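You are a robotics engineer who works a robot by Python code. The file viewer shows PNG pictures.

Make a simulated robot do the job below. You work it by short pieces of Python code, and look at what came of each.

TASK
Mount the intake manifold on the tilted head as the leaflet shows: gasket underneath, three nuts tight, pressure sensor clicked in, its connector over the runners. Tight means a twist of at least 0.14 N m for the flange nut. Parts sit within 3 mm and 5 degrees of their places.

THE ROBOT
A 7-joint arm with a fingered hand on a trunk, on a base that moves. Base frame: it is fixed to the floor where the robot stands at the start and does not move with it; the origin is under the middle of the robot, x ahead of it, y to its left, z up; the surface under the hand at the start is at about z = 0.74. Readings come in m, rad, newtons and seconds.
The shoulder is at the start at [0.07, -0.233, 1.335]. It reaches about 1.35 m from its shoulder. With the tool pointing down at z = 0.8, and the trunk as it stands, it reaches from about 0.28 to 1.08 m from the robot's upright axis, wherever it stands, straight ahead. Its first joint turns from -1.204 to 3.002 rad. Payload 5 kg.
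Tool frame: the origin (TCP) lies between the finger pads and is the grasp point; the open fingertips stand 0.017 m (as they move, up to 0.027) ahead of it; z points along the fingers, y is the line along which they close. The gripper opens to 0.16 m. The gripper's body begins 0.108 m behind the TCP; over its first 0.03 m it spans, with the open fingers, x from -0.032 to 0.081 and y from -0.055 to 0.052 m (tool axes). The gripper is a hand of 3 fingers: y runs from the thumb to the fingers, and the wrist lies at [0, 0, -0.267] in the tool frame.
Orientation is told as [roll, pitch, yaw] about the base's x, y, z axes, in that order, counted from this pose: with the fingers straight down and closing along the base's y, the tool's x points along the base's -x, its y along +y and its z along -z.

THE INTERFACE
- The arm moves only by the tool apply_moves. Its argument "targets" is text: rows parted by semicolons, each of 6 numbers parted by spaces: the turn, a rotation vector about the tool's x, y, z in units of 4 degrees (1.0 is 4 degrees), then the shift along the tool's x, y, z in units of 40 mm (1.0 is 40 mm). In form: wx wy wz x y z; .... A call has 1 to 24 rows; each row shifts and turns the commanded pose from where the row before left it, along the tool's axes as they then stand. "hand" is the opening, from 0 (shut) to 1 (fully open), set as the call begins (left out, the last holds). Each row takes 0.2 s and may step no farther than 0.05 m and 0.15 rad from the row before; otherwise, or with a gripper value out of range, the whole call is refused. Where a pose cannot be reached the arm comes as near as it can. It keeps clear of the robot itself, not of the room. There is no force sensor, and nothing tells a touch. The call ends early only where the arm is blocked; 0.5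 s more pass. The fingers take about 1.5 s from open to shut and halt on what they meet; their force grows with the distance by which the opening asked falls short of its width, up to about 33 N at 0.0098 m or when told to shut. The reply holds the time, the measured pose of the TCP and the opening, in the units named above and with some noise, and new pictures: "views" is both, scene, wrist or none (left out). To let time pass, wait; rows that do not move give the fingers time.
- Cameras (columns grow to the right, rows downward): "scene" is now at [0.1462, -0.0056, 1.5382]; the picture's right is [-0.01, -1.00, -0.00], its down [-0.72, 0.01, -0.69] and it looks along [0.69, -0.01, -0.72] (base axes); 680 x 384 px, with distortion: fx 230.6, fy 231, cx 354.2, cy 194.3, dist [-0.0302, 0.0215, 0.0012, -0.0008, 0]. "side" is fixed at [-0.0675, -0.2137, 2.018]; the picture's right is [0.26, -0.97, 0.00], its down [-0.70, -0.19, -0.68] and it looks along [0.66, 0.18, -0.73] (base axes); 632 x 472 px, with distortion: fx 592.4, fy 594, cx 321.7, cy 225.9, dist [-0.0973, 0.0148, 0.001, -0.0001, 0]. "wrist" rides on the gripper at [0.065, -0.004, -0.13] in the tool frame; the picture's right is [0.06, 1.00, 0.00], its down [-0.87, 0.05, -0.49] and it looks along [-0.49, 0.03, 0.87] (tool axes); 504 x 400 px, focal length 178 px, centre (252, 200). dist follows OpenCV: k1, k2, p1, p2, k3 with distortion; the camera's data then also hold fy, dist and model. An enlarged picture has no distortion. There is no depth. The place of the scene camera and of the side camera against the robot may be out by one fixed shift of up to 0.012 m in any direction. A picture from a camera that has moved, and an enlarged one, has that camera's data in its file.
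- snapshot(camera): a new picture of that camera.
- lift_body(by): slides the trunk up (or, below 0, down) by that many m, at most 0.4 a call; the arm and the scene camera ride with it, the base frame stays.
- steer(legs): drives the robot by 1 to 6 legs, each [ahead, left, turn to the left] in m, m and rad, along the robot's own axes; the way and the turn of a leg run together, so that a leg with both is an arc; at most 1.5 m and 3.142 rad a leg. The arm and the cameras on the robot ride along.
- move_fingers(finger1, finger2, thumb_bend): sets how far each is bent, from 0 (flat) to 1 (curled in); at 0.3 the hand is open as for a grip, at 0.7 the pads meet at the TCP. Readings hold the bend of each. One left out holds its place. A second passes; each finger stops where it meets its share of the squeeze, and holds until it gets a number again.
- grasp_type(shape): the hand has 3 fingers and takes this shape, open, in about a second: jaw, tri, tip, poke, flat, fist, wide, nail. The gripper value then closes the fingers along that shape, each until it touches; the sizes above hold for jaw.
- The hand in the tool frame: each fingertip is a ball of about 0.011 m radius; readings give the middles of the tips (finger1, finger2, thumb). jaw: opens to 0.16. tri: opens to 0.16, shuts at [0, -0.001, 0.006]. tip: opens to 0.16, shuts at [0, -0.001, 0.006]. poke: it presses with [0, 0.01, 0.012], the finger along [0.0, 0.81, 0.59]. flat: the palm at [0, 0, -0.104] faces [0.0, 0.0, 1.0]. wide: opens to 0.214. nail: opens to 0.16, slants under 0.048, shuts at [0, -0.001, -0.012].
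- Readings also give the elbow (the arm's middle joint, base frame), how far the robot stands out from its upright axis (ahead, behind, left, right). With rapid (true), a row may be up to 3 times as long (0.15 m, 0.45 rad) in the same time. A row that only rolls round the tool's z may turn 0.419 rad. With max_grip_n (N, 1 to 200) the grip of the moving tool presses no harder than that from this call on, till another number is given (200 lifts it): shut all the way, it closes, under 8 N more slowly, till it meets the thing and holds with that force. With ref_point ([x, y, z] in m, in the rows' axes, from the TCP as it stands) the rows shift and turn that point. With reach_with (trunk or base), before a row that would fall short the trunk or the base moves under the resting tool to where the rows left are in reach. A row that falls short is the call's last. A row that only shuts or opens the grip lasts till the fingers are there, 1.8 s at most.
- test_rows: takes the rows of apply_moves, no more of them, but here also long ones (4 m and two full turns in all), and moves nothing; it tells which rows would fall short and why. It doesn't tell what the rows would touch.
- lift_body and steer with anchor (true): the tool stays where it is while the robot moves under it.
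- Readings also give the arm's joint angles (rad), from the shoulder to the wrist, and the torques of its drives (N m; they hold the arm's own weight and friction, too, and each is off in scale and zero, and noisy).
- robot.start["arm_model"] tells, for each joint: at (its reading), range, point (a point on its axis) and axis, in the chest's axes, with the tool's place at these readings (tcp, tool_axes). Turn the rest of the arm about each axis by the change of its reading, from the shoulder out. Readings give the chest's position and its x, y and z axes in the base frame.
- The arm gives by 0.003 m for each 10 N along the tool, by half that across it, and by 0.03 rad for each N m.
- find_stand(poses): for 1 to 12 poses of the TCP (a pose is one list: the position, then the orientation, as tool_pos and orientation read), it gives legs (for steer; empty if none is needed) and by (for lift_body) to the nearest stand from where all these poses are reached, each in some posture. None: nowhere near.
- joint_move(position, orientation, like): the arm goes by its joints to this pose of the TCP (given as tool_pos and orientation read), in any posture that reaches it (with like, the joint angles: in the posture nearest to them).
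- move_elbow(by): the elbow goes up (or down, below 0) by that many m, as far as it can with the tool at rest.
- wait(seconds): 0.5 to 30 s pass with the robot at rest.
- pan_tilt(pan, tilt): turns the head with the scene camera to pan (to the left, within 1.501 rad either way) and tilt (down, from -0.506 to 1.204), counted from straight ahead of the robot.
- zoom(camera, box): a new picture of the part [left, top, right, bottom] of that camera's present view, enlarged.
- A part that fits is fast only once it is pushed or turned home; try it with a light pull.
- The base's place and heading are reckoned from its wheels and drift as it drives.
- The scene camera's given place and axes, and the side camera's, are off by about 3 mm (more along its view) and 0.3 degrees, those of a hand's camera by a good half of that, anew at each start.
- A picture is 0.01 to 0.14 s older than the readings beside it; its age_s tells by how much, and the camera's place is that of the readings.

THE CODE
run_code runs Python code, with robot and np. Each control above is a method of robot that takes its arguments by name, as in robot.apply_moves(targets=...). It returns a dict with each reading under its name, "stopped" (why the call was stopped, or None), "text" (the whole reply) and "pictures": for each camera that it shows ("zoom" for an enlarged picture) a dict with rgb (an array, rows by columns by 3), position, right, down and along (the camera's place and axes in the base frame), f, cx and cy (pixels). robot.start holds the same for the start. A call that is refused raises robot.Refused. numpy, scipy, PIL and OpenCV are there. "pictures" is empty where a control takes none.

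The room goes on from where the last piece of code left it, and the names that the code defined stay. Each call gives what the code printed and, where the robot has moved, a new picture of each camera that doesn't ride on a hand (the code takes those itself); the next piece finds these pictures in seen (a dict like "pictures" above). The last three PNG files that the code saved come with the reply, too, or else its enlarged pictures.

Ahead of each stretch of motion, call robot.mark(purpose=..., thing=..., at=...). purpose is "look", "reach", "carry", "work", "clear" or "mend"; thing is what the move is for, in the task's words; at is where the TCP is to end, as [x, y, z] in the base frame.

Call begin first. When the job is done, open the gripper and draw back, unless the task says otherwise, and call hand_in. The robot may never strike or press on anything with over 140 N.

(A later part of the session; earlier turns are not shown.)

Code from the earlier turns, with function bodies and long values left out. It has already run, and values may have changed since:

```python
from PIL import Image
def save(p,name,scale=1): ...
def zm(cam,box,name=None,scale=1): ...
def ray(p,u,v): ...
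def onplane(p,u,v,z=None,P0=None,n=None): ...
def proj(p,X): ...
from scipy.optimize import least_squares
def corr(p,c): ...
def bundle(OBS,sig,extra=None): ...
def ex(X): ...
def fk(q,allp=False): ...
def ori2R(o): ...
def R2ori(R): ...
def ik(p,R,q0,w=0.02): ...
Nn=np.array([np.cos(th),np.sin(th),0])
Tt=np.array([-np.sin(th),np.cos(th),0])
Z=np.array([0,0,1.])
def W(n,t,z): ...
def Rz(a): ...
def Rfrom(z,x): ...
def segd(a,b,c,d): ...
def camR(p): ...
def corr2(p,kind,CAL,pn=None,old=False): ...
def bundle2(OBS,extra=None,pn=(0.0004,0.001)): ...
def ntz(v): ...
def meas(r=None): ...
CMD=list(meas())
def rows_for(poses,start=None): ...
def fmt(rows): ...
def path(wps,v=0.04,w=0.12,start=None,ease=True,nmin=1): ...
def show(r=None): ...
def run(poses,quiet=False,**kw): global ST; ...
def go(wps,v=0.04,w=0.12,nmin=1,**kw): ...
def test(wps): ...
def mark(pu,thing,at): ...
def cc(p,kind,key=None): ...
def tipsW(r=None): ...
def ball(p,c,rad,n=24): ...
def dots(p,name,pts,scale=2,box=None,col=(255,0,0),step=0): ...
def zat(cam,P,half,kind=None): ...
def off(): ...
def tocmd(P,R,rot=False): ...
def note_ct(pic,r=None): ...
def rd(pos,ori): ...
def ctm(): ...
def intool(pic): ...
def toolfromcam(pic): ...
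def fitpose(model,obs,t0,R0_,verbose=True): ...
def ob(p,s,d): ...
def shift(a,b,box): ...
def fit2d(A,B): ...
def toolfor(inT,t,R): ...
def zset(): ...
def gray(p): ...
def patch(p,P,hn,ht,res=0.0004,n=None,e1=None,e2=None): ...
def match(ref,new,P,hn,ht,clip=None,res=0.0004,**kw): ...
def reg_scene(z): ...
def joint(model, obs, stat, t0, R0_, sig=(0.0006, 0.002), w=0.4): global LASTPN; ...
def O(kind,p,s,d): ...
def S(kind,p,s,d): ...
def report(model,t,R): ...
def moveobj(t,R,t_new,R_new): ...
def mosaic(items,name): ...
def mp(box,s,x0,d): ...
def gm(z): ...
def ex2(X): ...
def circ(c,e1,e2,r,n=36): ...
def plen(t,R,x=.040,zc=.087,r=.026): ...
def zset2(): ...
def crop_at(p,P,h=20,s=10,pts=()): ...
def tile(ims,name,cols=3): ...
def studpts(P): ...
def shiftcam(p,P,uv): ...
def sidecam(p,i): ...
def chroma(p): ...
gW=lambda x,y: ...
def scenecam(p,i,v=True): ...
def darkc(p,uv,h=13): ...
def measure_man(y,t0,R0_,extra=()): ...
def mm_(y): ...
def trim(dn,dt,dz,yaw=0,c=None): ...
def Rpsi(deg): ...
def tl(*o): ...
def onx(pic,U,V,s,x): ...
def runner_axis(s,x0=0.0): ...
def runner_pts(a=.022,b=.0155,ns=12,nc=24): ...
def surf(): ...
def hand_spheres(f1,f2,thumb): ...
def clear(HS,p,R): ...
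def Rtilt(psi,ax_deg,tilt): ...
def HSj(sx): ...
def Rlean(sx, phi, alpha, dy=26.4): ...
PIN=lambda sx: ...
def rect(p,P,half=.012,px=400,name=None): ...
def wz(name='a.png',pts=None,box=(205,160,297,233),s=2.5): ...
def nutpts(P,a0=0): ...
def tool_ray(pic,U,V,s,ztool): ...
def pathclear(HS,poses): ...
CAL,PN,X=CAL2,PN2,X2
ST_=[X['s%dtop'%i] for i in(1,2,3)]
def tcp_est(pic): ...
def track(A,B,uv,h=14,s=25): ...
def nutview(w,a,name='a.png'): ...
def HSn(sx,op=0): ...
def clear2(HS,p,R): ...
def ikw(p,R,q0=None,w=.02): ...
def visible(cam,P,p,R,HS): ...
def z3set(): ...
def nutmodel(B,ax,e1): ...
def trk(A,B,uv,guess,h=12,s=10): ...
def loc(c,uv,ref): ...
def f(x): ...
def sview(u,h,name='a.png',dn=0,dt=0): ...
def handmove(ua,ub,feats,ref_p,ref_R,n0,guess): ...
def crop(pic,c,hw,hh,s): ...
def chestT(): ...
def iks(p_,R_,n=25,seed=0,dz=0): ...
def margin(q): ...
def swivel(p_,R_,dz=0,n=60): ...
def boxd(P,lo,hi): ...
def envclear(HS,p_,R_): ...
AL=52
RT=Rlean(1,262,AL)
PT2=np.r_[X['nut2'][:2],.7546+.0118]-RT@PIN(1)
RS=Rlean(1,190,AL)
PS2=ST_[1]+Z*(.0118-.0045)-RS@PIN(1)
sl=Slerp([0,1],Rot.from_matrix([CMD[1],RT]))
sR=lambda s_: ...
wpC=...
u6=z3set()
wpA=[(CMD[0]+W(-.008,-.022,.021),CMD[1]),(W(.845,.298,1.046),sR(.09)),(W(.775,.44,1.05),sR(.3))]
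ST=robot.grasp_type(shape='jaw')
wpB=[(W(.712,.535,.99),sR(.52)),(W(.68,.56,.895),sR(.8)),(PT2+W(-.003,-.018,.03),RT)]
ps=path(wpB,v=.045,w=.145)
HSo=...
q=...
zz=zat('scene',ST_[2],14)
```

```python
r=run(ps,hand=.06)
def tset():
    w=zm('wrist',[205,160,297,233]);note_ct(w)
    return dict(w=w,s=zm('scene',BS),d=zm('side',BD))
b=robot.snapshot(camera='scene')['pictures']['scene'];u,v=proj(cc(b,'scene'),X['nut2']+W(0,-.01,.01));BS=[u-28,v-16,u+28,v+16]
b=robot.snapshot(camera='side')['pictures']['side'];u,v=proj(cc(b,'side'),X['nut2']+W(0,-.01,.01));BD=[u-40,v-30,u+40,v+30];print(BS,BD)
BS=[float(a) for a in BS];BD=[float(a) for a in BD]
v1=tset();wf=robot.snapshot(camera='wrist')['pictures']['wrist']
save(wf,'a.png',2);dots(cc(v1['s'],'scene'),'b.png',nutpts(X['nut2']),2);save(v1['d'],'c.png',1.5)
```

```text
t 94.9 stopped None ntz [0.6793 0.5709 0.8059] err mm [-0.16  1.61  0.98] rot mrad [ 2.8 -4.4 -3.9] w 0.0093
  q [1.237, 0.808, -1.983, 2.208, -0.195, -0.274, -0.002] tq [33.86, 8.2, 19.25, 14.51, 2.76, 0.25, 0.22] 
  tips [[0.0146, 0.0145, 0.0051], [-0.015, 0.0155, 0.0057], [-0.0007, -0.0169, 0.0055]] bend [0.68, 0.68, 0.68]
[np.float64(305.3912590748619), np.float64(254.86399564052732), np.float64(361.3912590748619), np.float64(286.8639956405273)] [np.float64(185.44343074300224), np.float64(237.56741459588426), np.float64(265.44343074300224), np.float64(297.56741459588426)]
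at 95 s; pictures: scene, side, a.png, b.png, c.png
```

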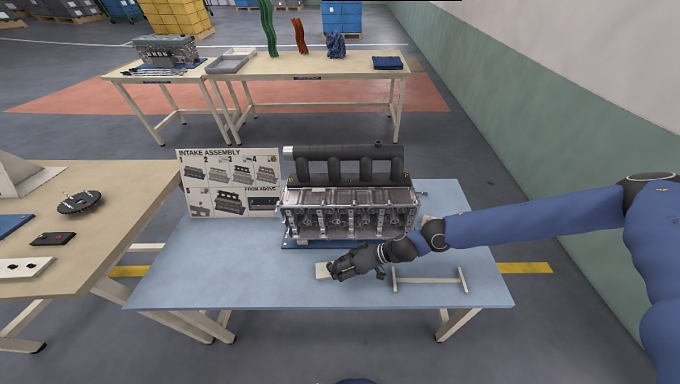

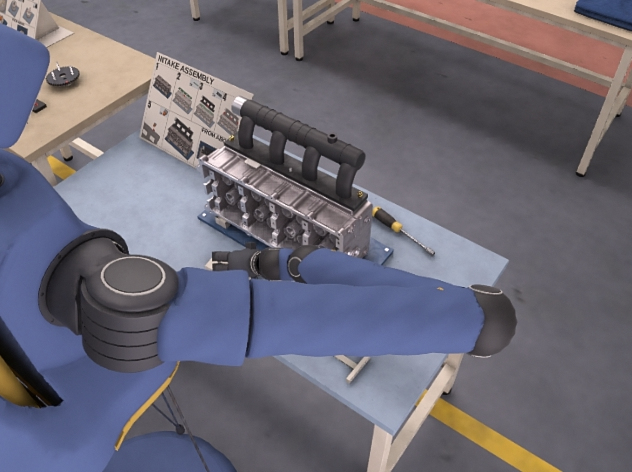

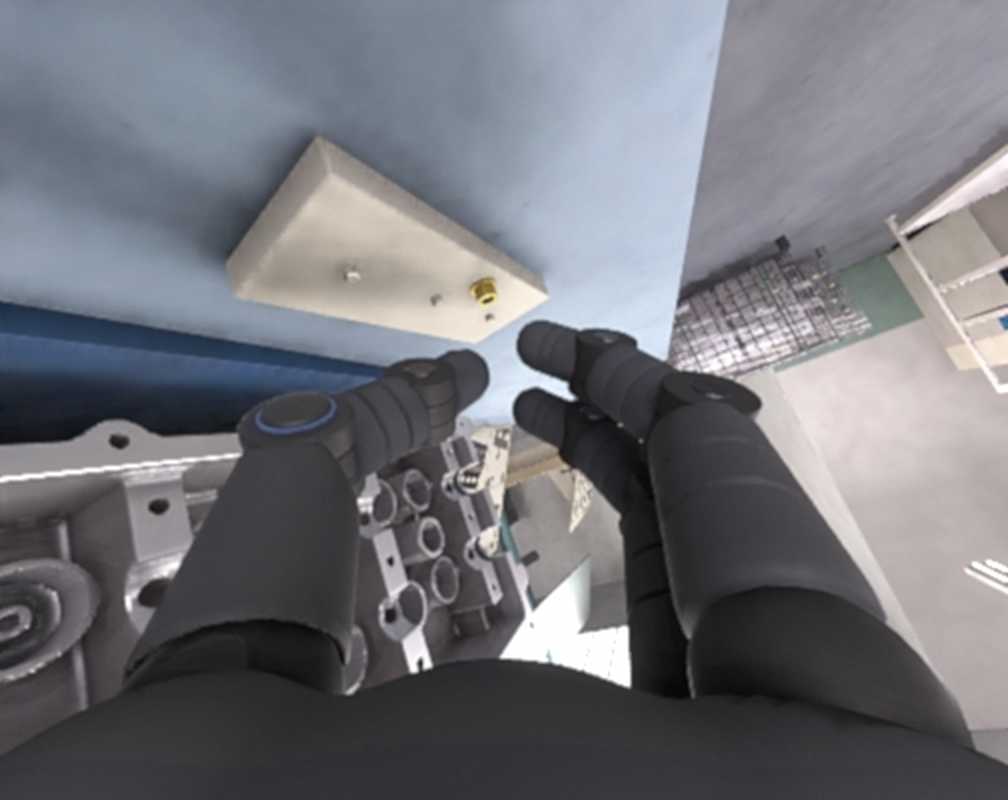

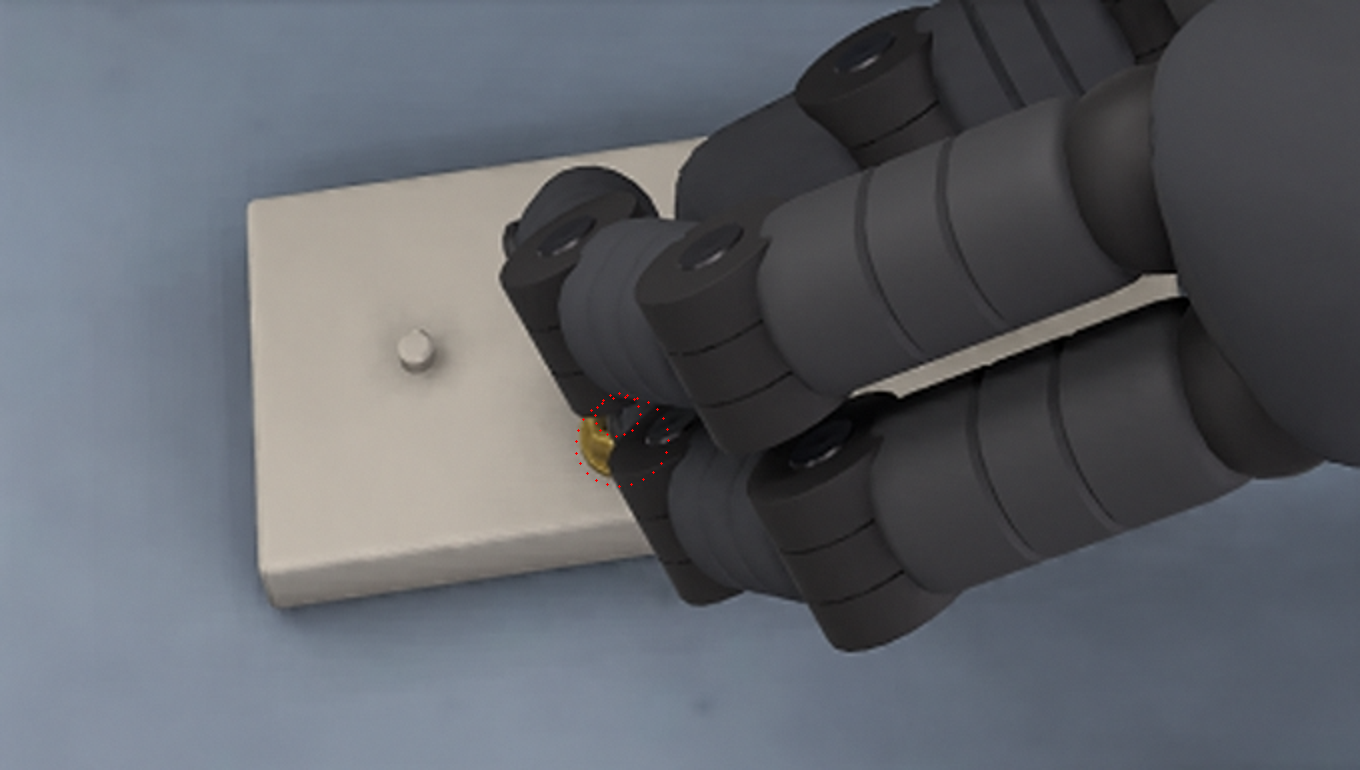

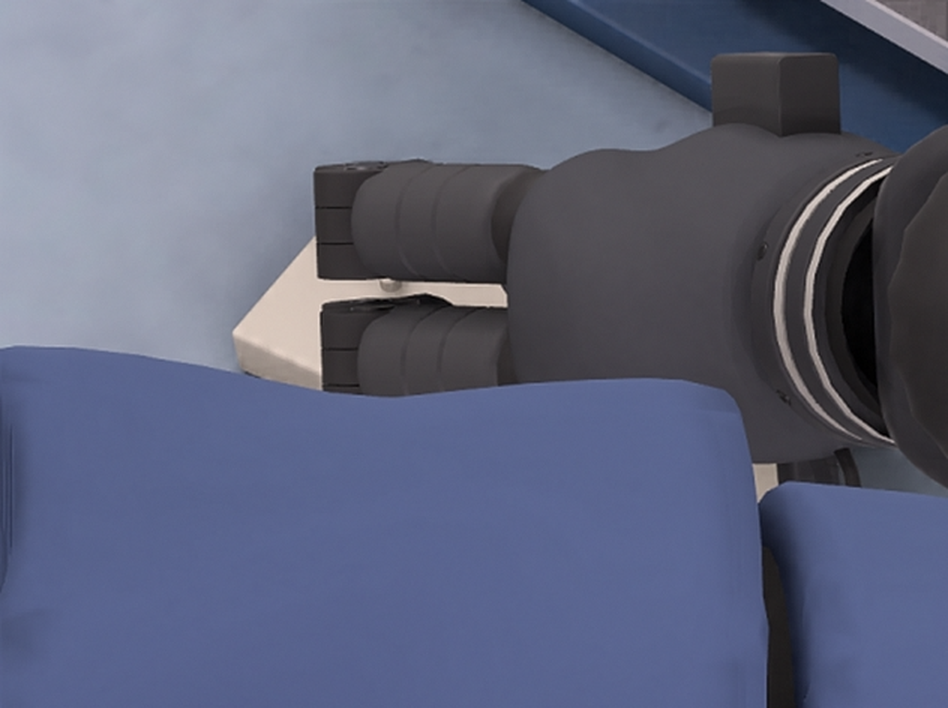

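```python
REF={}
b=robot.snapshot(camera='scene')['pictures']['scene'];bd=robot.snapshot(camera='side')['pictures']['side']
def boxat(pic,kind,P,half):
    u,v=proj(cc(pic,kind),P);H,Wd=pic['rgb'].shape[:2];hv=half*H/Wd;return [float(u-half),float(v-hv),float(u+half),float(v+hv)]
BS2=boxat(b,'scene',ST_[1]+Z*.02,40);BD2=boxat(bd,'side',ST_[1]+W(-.03,0,.03),55)
REF['s2s']=zm('scene',BS2);REF['s2d']=zm('side',BD2)
BN=[boxat(b,'scene',ST_[i],16) for i in range(3)];BND=[boxat(bd,'side',ST_[i],22) for i in range(3)]
for i in range(3): REF['ns',i]=zm('scene',BN[i]);REF['nd',i]=zm('side',BND[i])
REF['drv']=zm('side',[360,190,450,268])
w1=zm('wrist',[200,120,300,200]);note_ct(w1)
P_=X['nut2']
pm,Rm=meas()
dots(cc(w1,'wrist'),'a.png',nutpts(P_)+circ(X['pin2'],Nn,Tt,.0025,12)+circ(X['pin1'],Nn,Tt,.0025,12)+sum([ball(w1,c,.011,32) for c in (np.array(ST['fingertips'])@toolfromcam(w1)[1].T+toolfromcam(w1)[0])],[]),2.5)
tile([Image.fromarray(REF['ns',i]['rgb']).crop((170,22,510,362)) for i in range(3)]+[Image.fromarray(REF['nd',i]['rgb']).crop((146,66,486,406)) for i in range(3)],'b.png',3)
save(REF['drv'],'c.png',1.6)
print(ntz(toolfromcam(w1)[0]),ntz(pm))
```

```text
[0.6793 0.5693 0.8062] [0.6793 0.5709 0.8059]
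at 95 s; pictures: a.png, b.png, c.png
```

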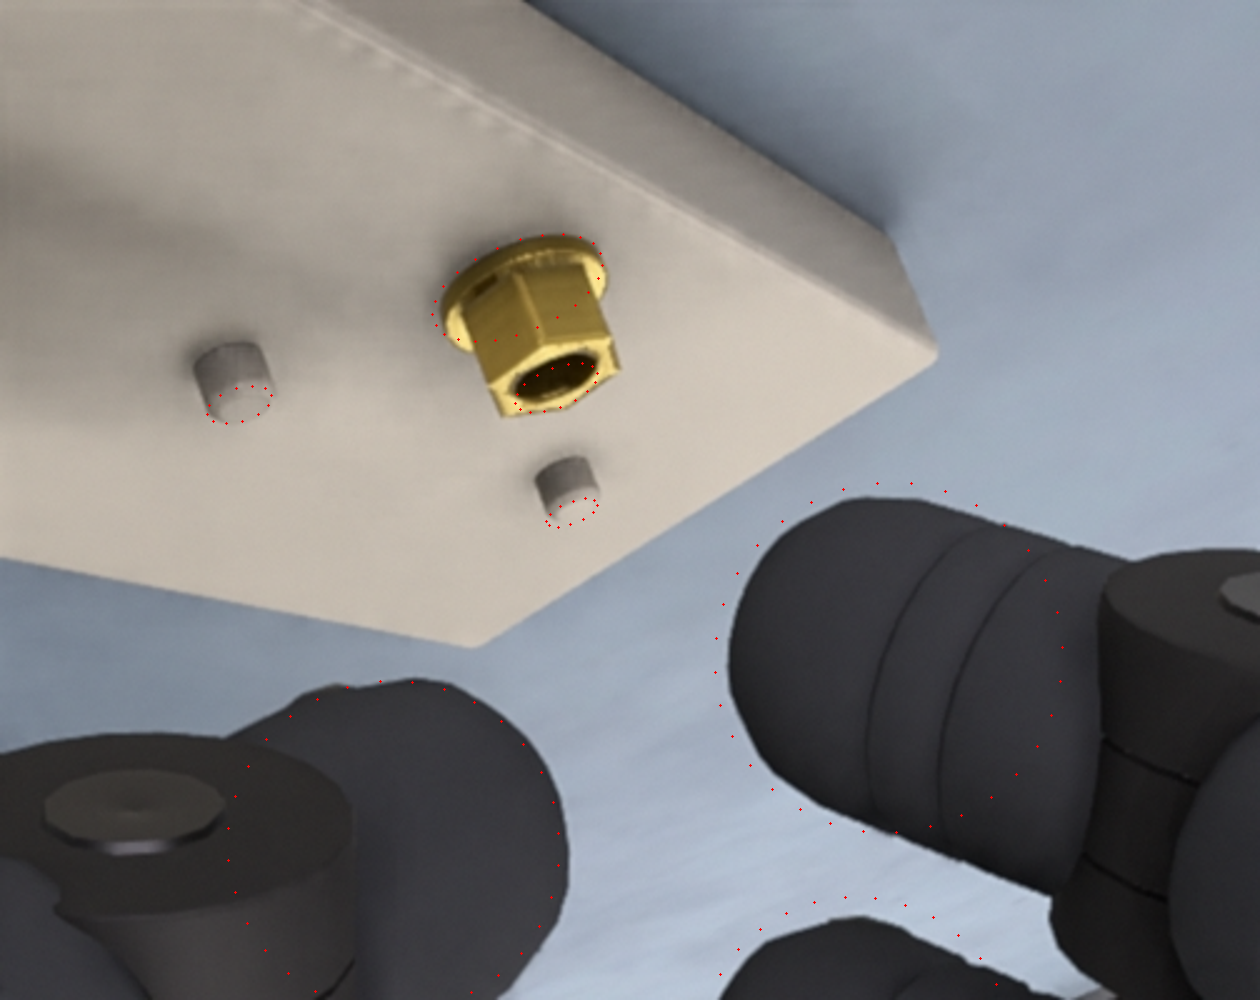

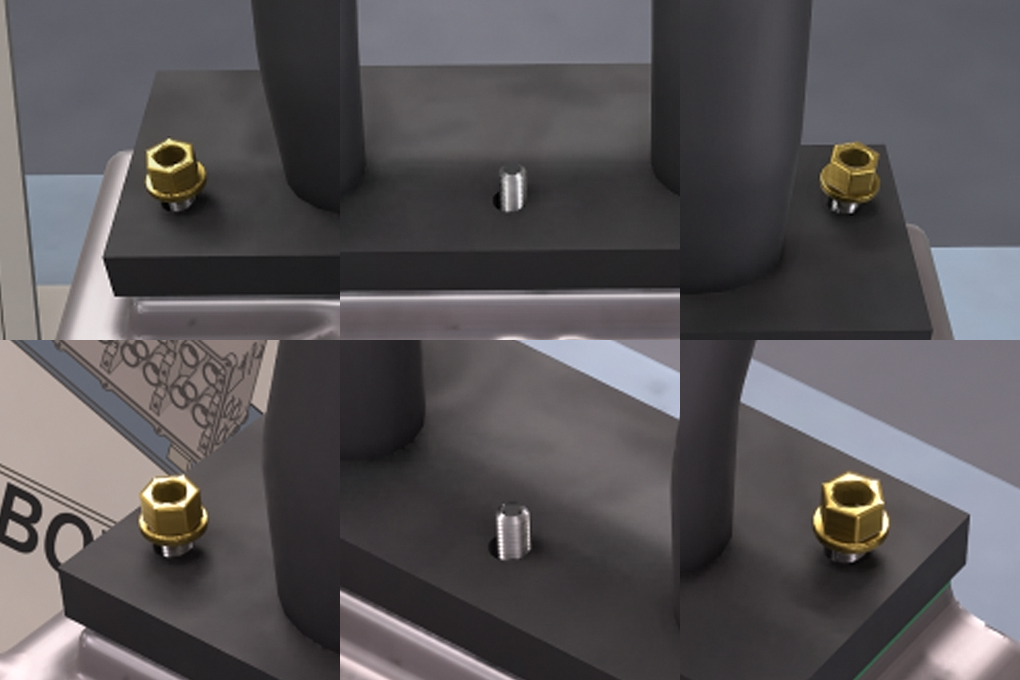

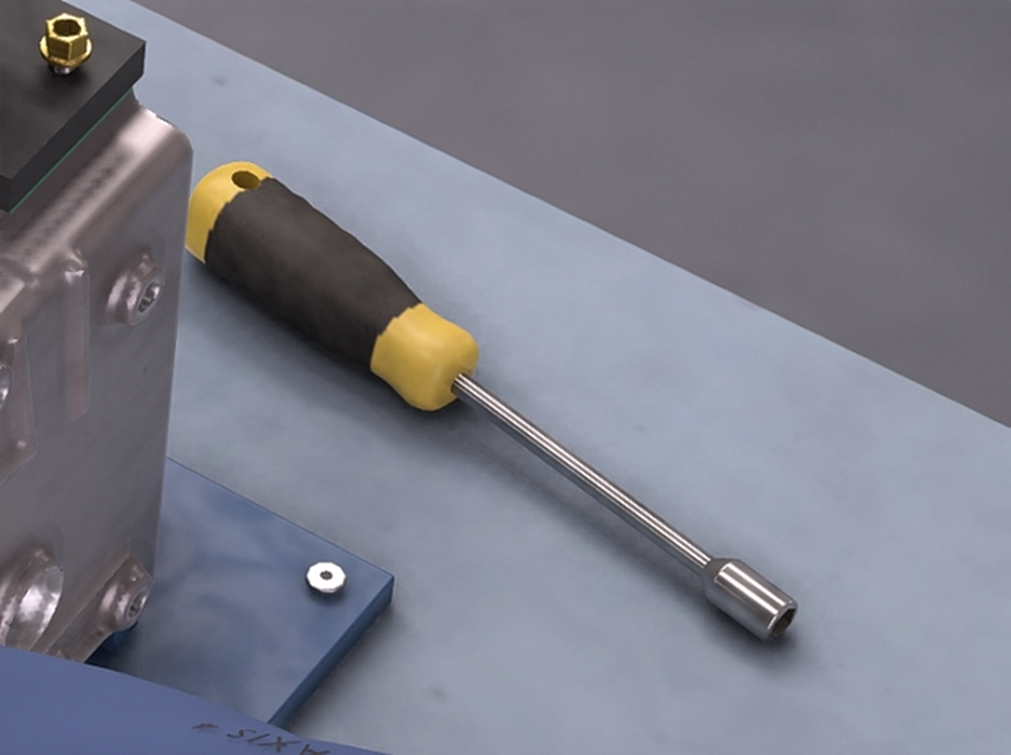

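```python
wt=intool(w1)
def fitball(pic,pts,s,z0):
    ds=[ray(pic,(U+.5)/s-.5,(V+.5)/s-.5) for U,V in pts]
    def f(x):
        c=np.array([x[0],x[1],z0]);return [np.linalg.norm(np.cross(c-o,d))-x[2] for o,d in ds]
    r_=least_squares(f,[0,0,.011],x_scale=1e-3);return np.r_[r_.x[:2],z0],r_.x[2],np.abs(r_.fun).max()
print('f1',fitball(wt,[(729,665),(740,600),(775,540),(860,498),(745,730),(775,778),(820,806)],2.5,.0055))
print('th',fitball(wt,[(569,855),(560,790),(520,728),(460,688),(415,678),(555,925),(520,975)],2.5,.0055))
print('nail',[np.round(tool_ray(w1,U,V,2.5,z_)*1e3,1) for U,V,z_ in[(335,684,.0165),(305,693,.0145),(280,712,.012)]])
for al in (52,56,58,60,62):
    R_=Rlean(1,190,al);p_=ST_[1]+Z*.008-R_@PIN(1)
    q,e=ikw(p_,R_,[1.87,.33,-2.1,2.25,-1.2,-.93,2.25]);h=-(Z@R_)
    print(al,np.round(q,2),round(e,3),envclear(HSj(1),p_,R_),'nail',np.round(h@np.array([6.9,-5,10.9]),1),'knuckle',np.round(h@np.array([11.5,-14.8,-23.5])+11*np.hypot(h[1],h[2]),1))
for al in (45,50,55,60,65,70):
    print('nailshape',al,np.round([clear2(HSn(1),ST_[1]+Z*.008-Rlean(1,phi,al)@np.array([.0075,0,-.012]),Rlean(1,phi,al))[0]*1e3 for phi in (175,180,185,190,195,200)],1))
print(ntz(tool_ray(w1,556,377,2.5,0)), ntz(onplane(cc(w1,'wrist'),(556+.5)/2.5-.5,(377+.5)/2.5-.5,z=.7627)))
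```

```text
f1 (array([ 0.1752, -1.1233,  0.0055]), np.float64(1.1335305638806146), np.float64(0.00020866783949902157))
th (array([0.294 , 0.6059, 0.0055]), np.float64(0.6642483607748517), np.float64(9.507247651185935e-05))
nail [array([  6.3, -22.2,  16.5]), array([  6.3, -24. ,  14.5]), array([  5.9, -25.4,  12. ])]
52 [ 1.89  0.33 -2.09  2.26 -1.2  -0.91  2.26] 0.0 [  6.5  11.8 247. ] nail 13.4 knuckle 7.2
56 [ 1.88  0.3  -2.12  2.27 -1.25 -1.01  2.34] 0.0 [  7.5  11.8 247. ] nail 13.1 knuckle 8.8
58 [ 1.87  0.28 -2.14  2.27 -1.28 -1.06  2.39] 0.0 [  7.5  11.9 247.1] nail 13.0 knuckle 9.7
60 [ 1.87  0.26 -2.15  2.28 -1.33 -1.1   2.47] 0.0 [  7.5  11.9 247.1] nail 12.8 knuckle 10.5
62 [ 1.86  0.23 -2.18  2.28 -1.39 -1.15  2.56] 0.0 [  7.6  11.9 247.1] nail 12.6 knuckle 11.3
nailshape 45 [ -9.6  -7.7  -5.8  -5.5  -8.9 -12.1]
nailshape 50 [ -8.8  -6.6  -4.6  -5.7  -9.  -11.7]
nailshape 55 [ -8.1  -5.6  -3.4  -5.9  -9.2 -12.1]
nailshape 60 [ -7.4  -4.7  -2.8  -6.2  -9.4 -11.4]
nailshape 65 [ -6.7  -3.8  -3.1  -6.6  -9.8 -11.5]
nailshape 70 [ -5.9  -3.1  -3.6  -7.  -10.2 -11.4]
[0.0329 0.0048 0.    ] [0.6782 0.5873 0.7627]
at 95 s; pictures: none, as the robot has not moved
```

```python
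def fitball(pic,pts,s,z0,c0):
    ds=[ray(pic,(U+.5)/s-.5,(V+.5)/s-.5) for U,V in pts]
    def f(x):
        c=np.array([x[0]/1e3,x[1]/1e3,z0]);return [np.linalg.norm(np.cross(c-o,d))*1e3-x[2] for o,d in ds]+[.1*(x[2]-11)]
    r_=least_squares(f,[c0[0],c0[1],11]);return np.round(np.r_[r_.x[:2],z0*1e3],2),round(r_.x[2],2),np.round(r_.fun,2)
f1=fitball(wt,[(729,665),(740,600),(775,540),(860,498),(745,730),(775,778),(820,806)],2.5,.0055,(15,15));print(f1)
tb=fitball(wt,[(569,855),(560,790),(520,728),(460,688),(415,678),(555,925),(520,975)],2.5,.0055,(0,-17));print(tb)
AL=56;RT=Rlean(1,256.5,AL);RS=Rlean(1,190,AL)
u=(f1[0]-tb[0]);L=np.linalg.norm(u);u/=L
mid=(tb[0]+u*(tb[1]+(L-tb[1]-f1[1])/2))/1e3;print(L,L-tb[1]-f1[1],mid,'heights',(RT@(tb[0]-mid*1e3))[2],(RT@(f1[0]-mid*1e3))[2])
pc,Rc=toolfromcam(w1)
nutW=onplane(cc(w1,'wrist'),(556+.5)/2.5-.5,(377+.5)/2.5-.5,z=.7627)
nutW=(nutW+np.r_[X['nut2'][:2],.7627])/2
PT2=np.r_[nutW[:2],.7546+.0131-(RT@(tb[0]/1e3-mid))[2]]-RT@mid;print(ntz(PT2))
print(envclear(HSj(1),PT2,RT))
```

```text
(array([14.49, 14.74,  5.5 ]), np.float64(10.38), array([-0.06, -0.05,  0.17, -0.08, -0.09,  0.14, -0.04, -0.06]))
(array([ -1.01, -16.78,   5.5 ]), np.float64(11.65), array([-0.12,  0.04,  0.03,  0.05, -0.05,  0.03,  0.03,  0.06]))
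35.124925622697056 13.094925622697057 [ 0.007  -0.0005  0.0055] heights -0.899644059912197 0.8368579469285805
[0.6813 0.586  0.7769]
[228.3  36.    2.4]
at 95 s; pictures: none, as the robot has not moved
```

```python
uW=RT@u;print(ntz(uW))
PT2b=PT2+np.r_[uW[:2],0]*.0008
r=go([(PT2b+Z*.0045,RT)],v=.012,w=.05)
def upv(pic,name,pts,s=2.5):
    dots(cc(pic,'wrist'),'t.png',pts,s);Image.open('t.png').rotate(180-24,Image.BICUBIC).save(name)
w2=zm('wrist',[205,150,297,223]);note_ct(w2)
upv(w2,'a.png',nutpts(np.r_[nutW[:2],.7631]))
dots(cc(w2,'wrist'),'b.png',nutpts(np.r_[nutW[:2],.7631]),2.5)
v2=zm('scene',BS);dots(cc(v2,'scene'),'c.png',nutpts(X['nut2'])+sum([ball(v2,c,.0104,32) for c in (np.array(ST['fingertips'])@toolfromcam(w2)[1].T+toolfromcam(w2)[0])],[]),2)
print(ntz(toolfromcam(w2)[0]),ntz(PT2b))
```

```text
[-0.9629  0.2655  0.0494]
t 96.2 stopped None ntz [0.6781 0.5877 0.7825] err mm [-2.4   1.47  1.08] rot mrad [-1.5 -4.4  1. ] w 0.0093
  q [1.122, 0.792, -1.969, 2.182, -0.051, -0.335, -0.073] tq [32.85, 8.13, 18.97, 16.69, 2.74, 0.29, 0.48] 
  tips [[0.0146, 0.0145, 0.0051], [-0.015, 0.0155, 0.0057], [-0.0007, -0.0169, 0.0055]] bend [0.68, 0.68, 0.68]
[0.678  0.5872 0.7819] [0.6805 0.5862 0.7769]
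at 96 s; pictures: scene, side, a.png, b.png, c.png
```

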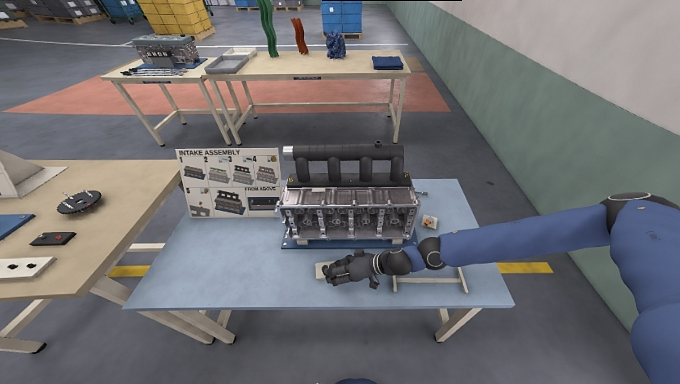

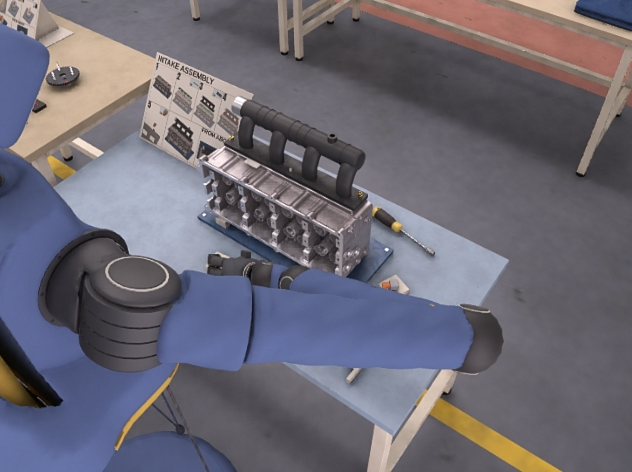

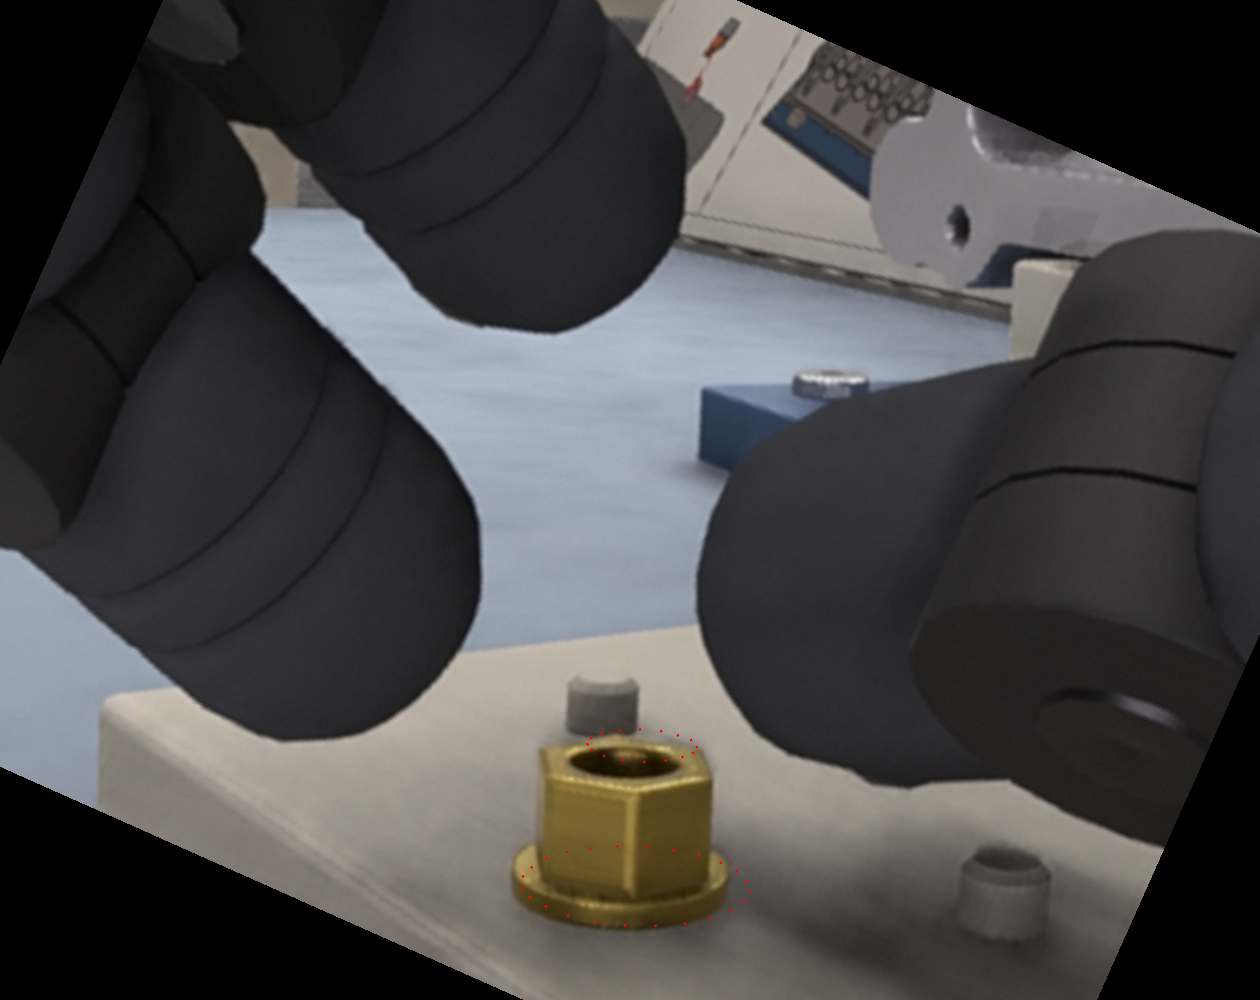

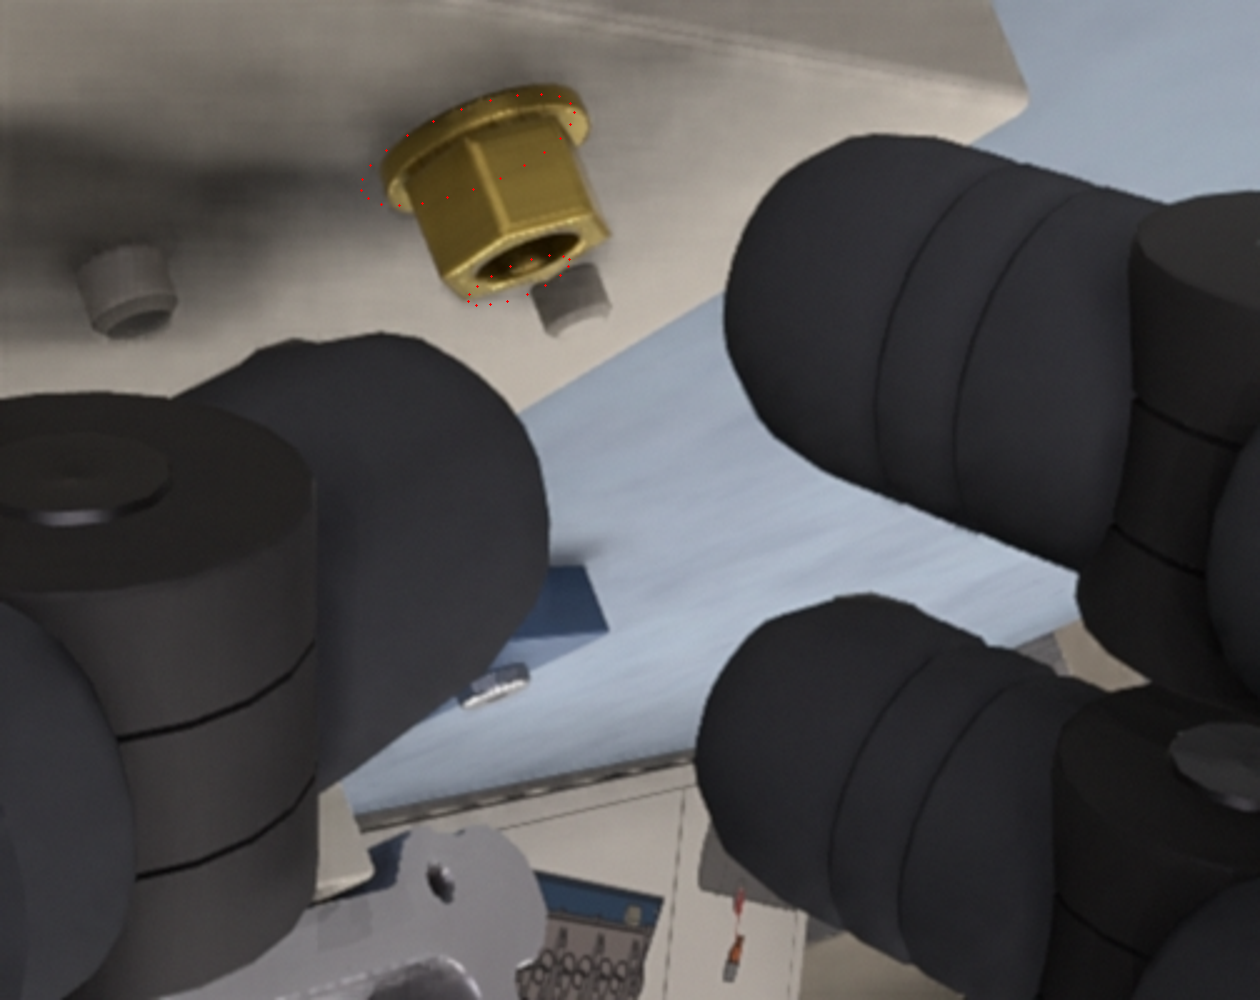

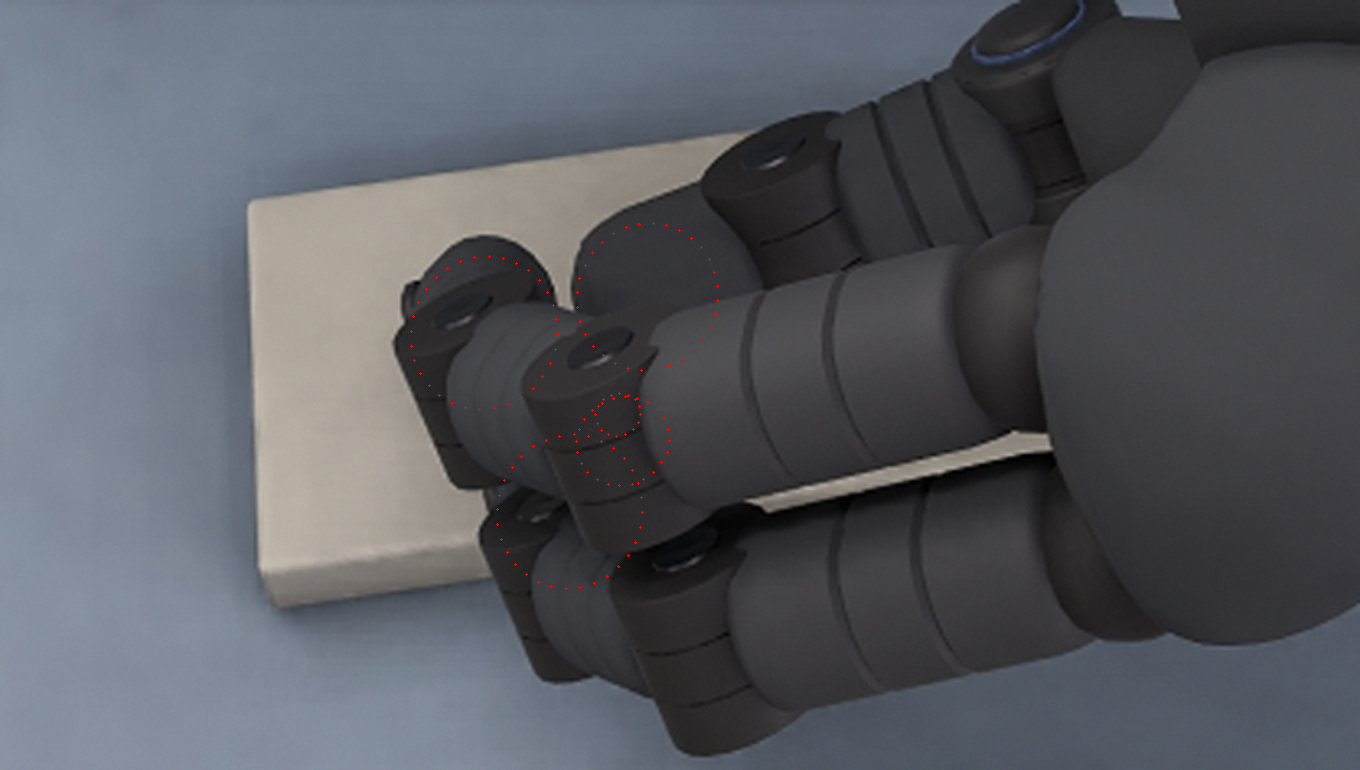

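```python
c0=CMD[0].copy()
r=run([(c0+W(.0008,-.0005,-.0015),RT),(c0+W(.0009,-.0006,-.004),RT),(c0+W(.0009,-.0006,-.0055),RT)])
w3=zm('wrist',[205,150,297,223]);note_ct(w3)
upv(w3,'a.png',[])
v3=zm('scene',BS);dots(cc(v3,'scene'),'c.png',nutpts(X['nut2'])+sum([ball(v3,c,rr,32) for c,rr in zip(np.array(ST['fingertips'])@toolfromcam(w3)[1].T+toolfromcam(w3)[0],(.0104,.0104,.0116))],[]),2)
print(ntz(toolfromcam(w3)[0]),ntz(PT2b))
```

```text
t 97.0 stopped None ntz [0.6818 0.5872 0.7768] err mm [0.39 1.64 0.88] rot mrad [ 0.2 -4.6  0.5] w 0.0088
  q [1.115, 0.791, -1.969, 2.169, -0.047, -0.326, -0.08] tq [29.5, 8.57, 17.26, 15.18, 2.13, -0.13, 0.42] 
  tips [[0.0146, 0.0145, 0.0051], [-0.015, 0.0155, 0.0057], [0.0003, -0.0144, 0.0052]] bend [0.68, 0.68, 0.68]
[0.6811 0.5879 0.7779] [0.6805 0.5862 0.7769]
at 97 s; pictures: scene, side, t.png, a.png, c.png
```

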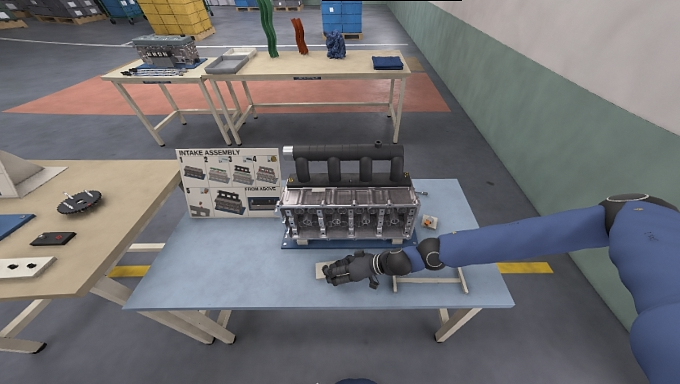

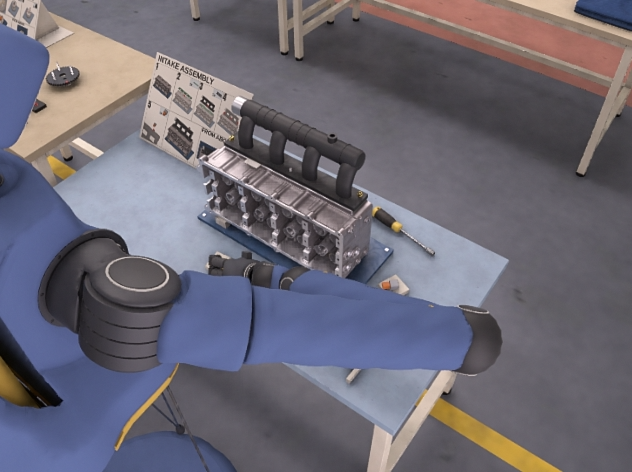

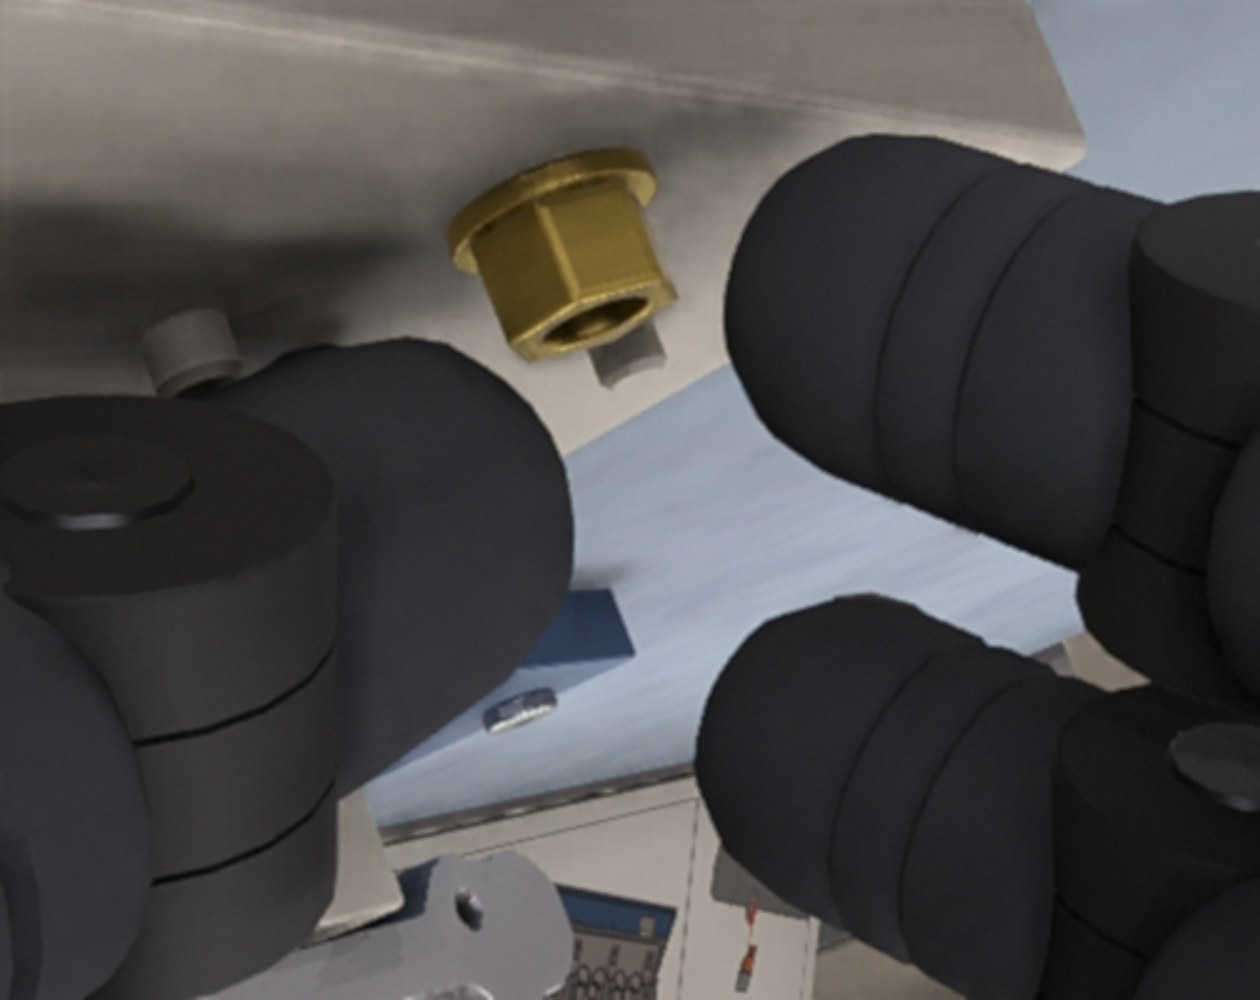

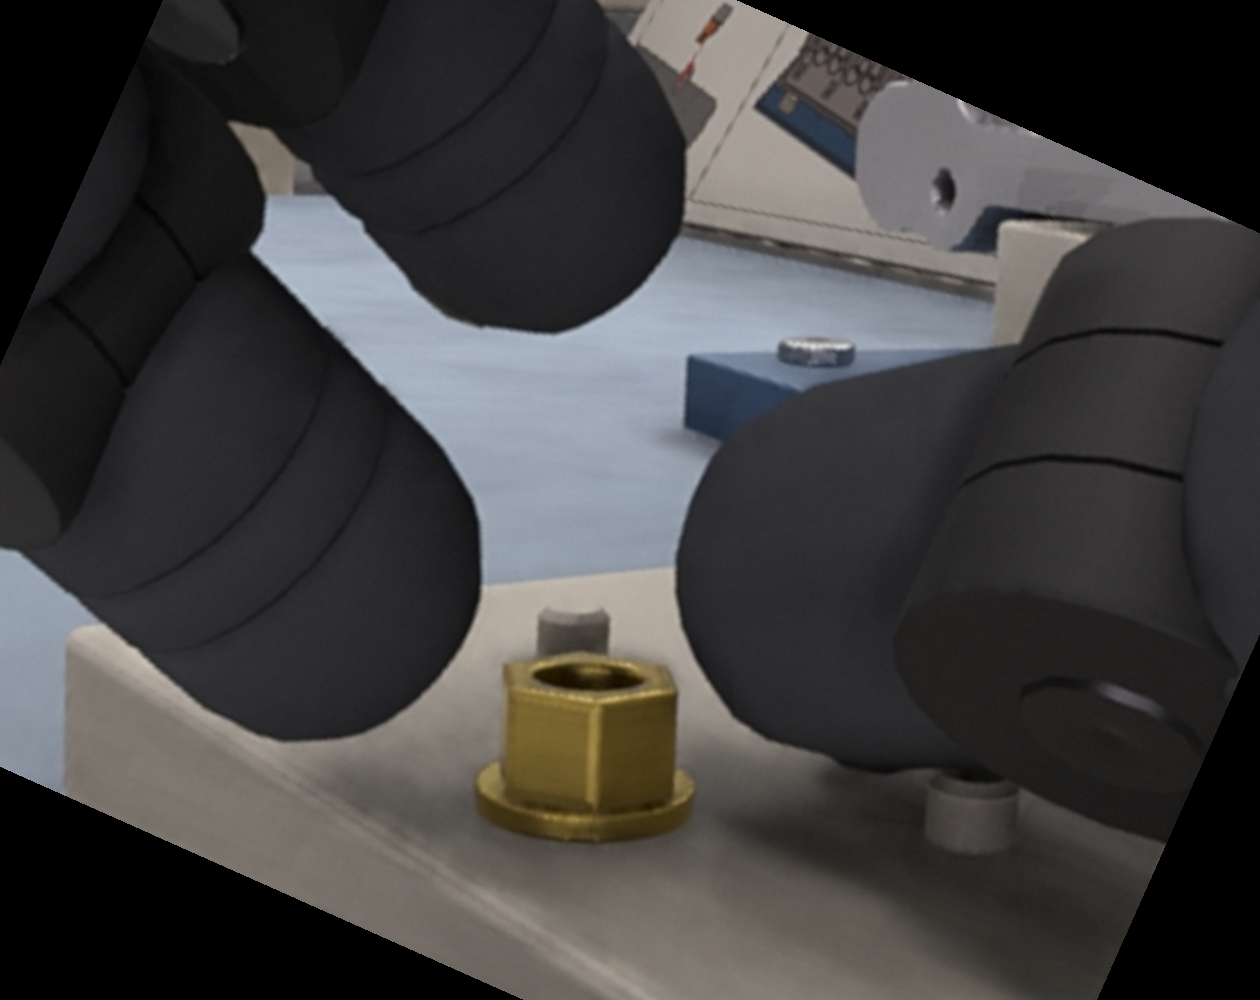

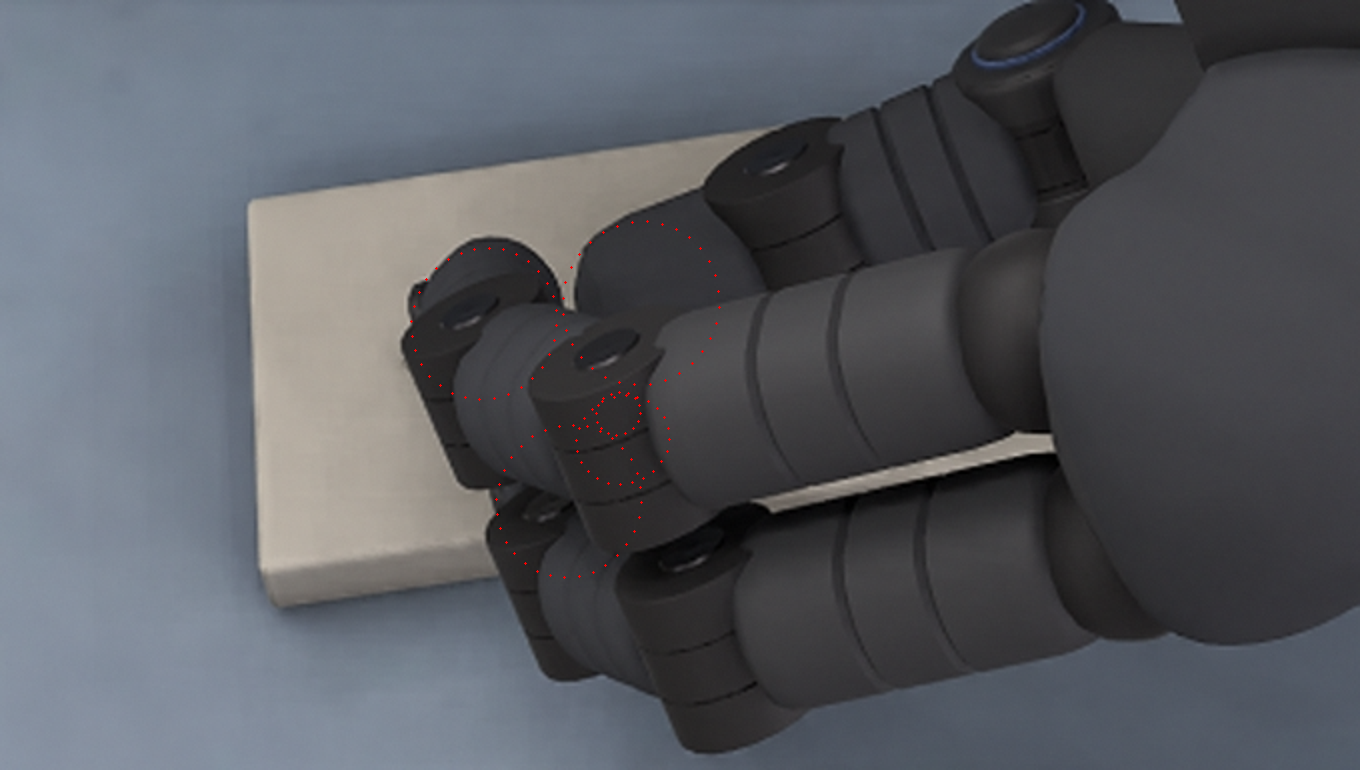

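```python
c1=CMD[0].copy()
r=run([(c1+W(-.0002,0,-.0005),RT),(c1+W(-.0003,0,-.0011),RT),(c1+W(-.0003,0,-.0011),RT)],hand=0,max_grip_n=5)
w4=zm('wrist',[205,150,297,223]);note_ct(w4)
upv(w4,'a.png',[])
v4=zm('scene',BS)
```

```text
t 98.3 stopped None ntz [0.6807 0.5866 0.7758] err mm [-0.37  1.03  0.98] rot mrad [ 1.5 -2.6 -1.4] w 0.0
  q [1.114, 0.792, -1.969, 2.168, -0.045, -0.323, -0.082] tq [30.29, 9.1, 17.98, 14.86, 1.89, -0.57, 0.23] 
  tips [[0.014, 0.0123, 0.0057], [-0.0154, 0.0071, 0.0052], [-0.0003, -0.0083, 0.0031]] bend [0.7, 0.71, 0.72]
at 98 s; pictures: scene, side, t.png, a.png
```

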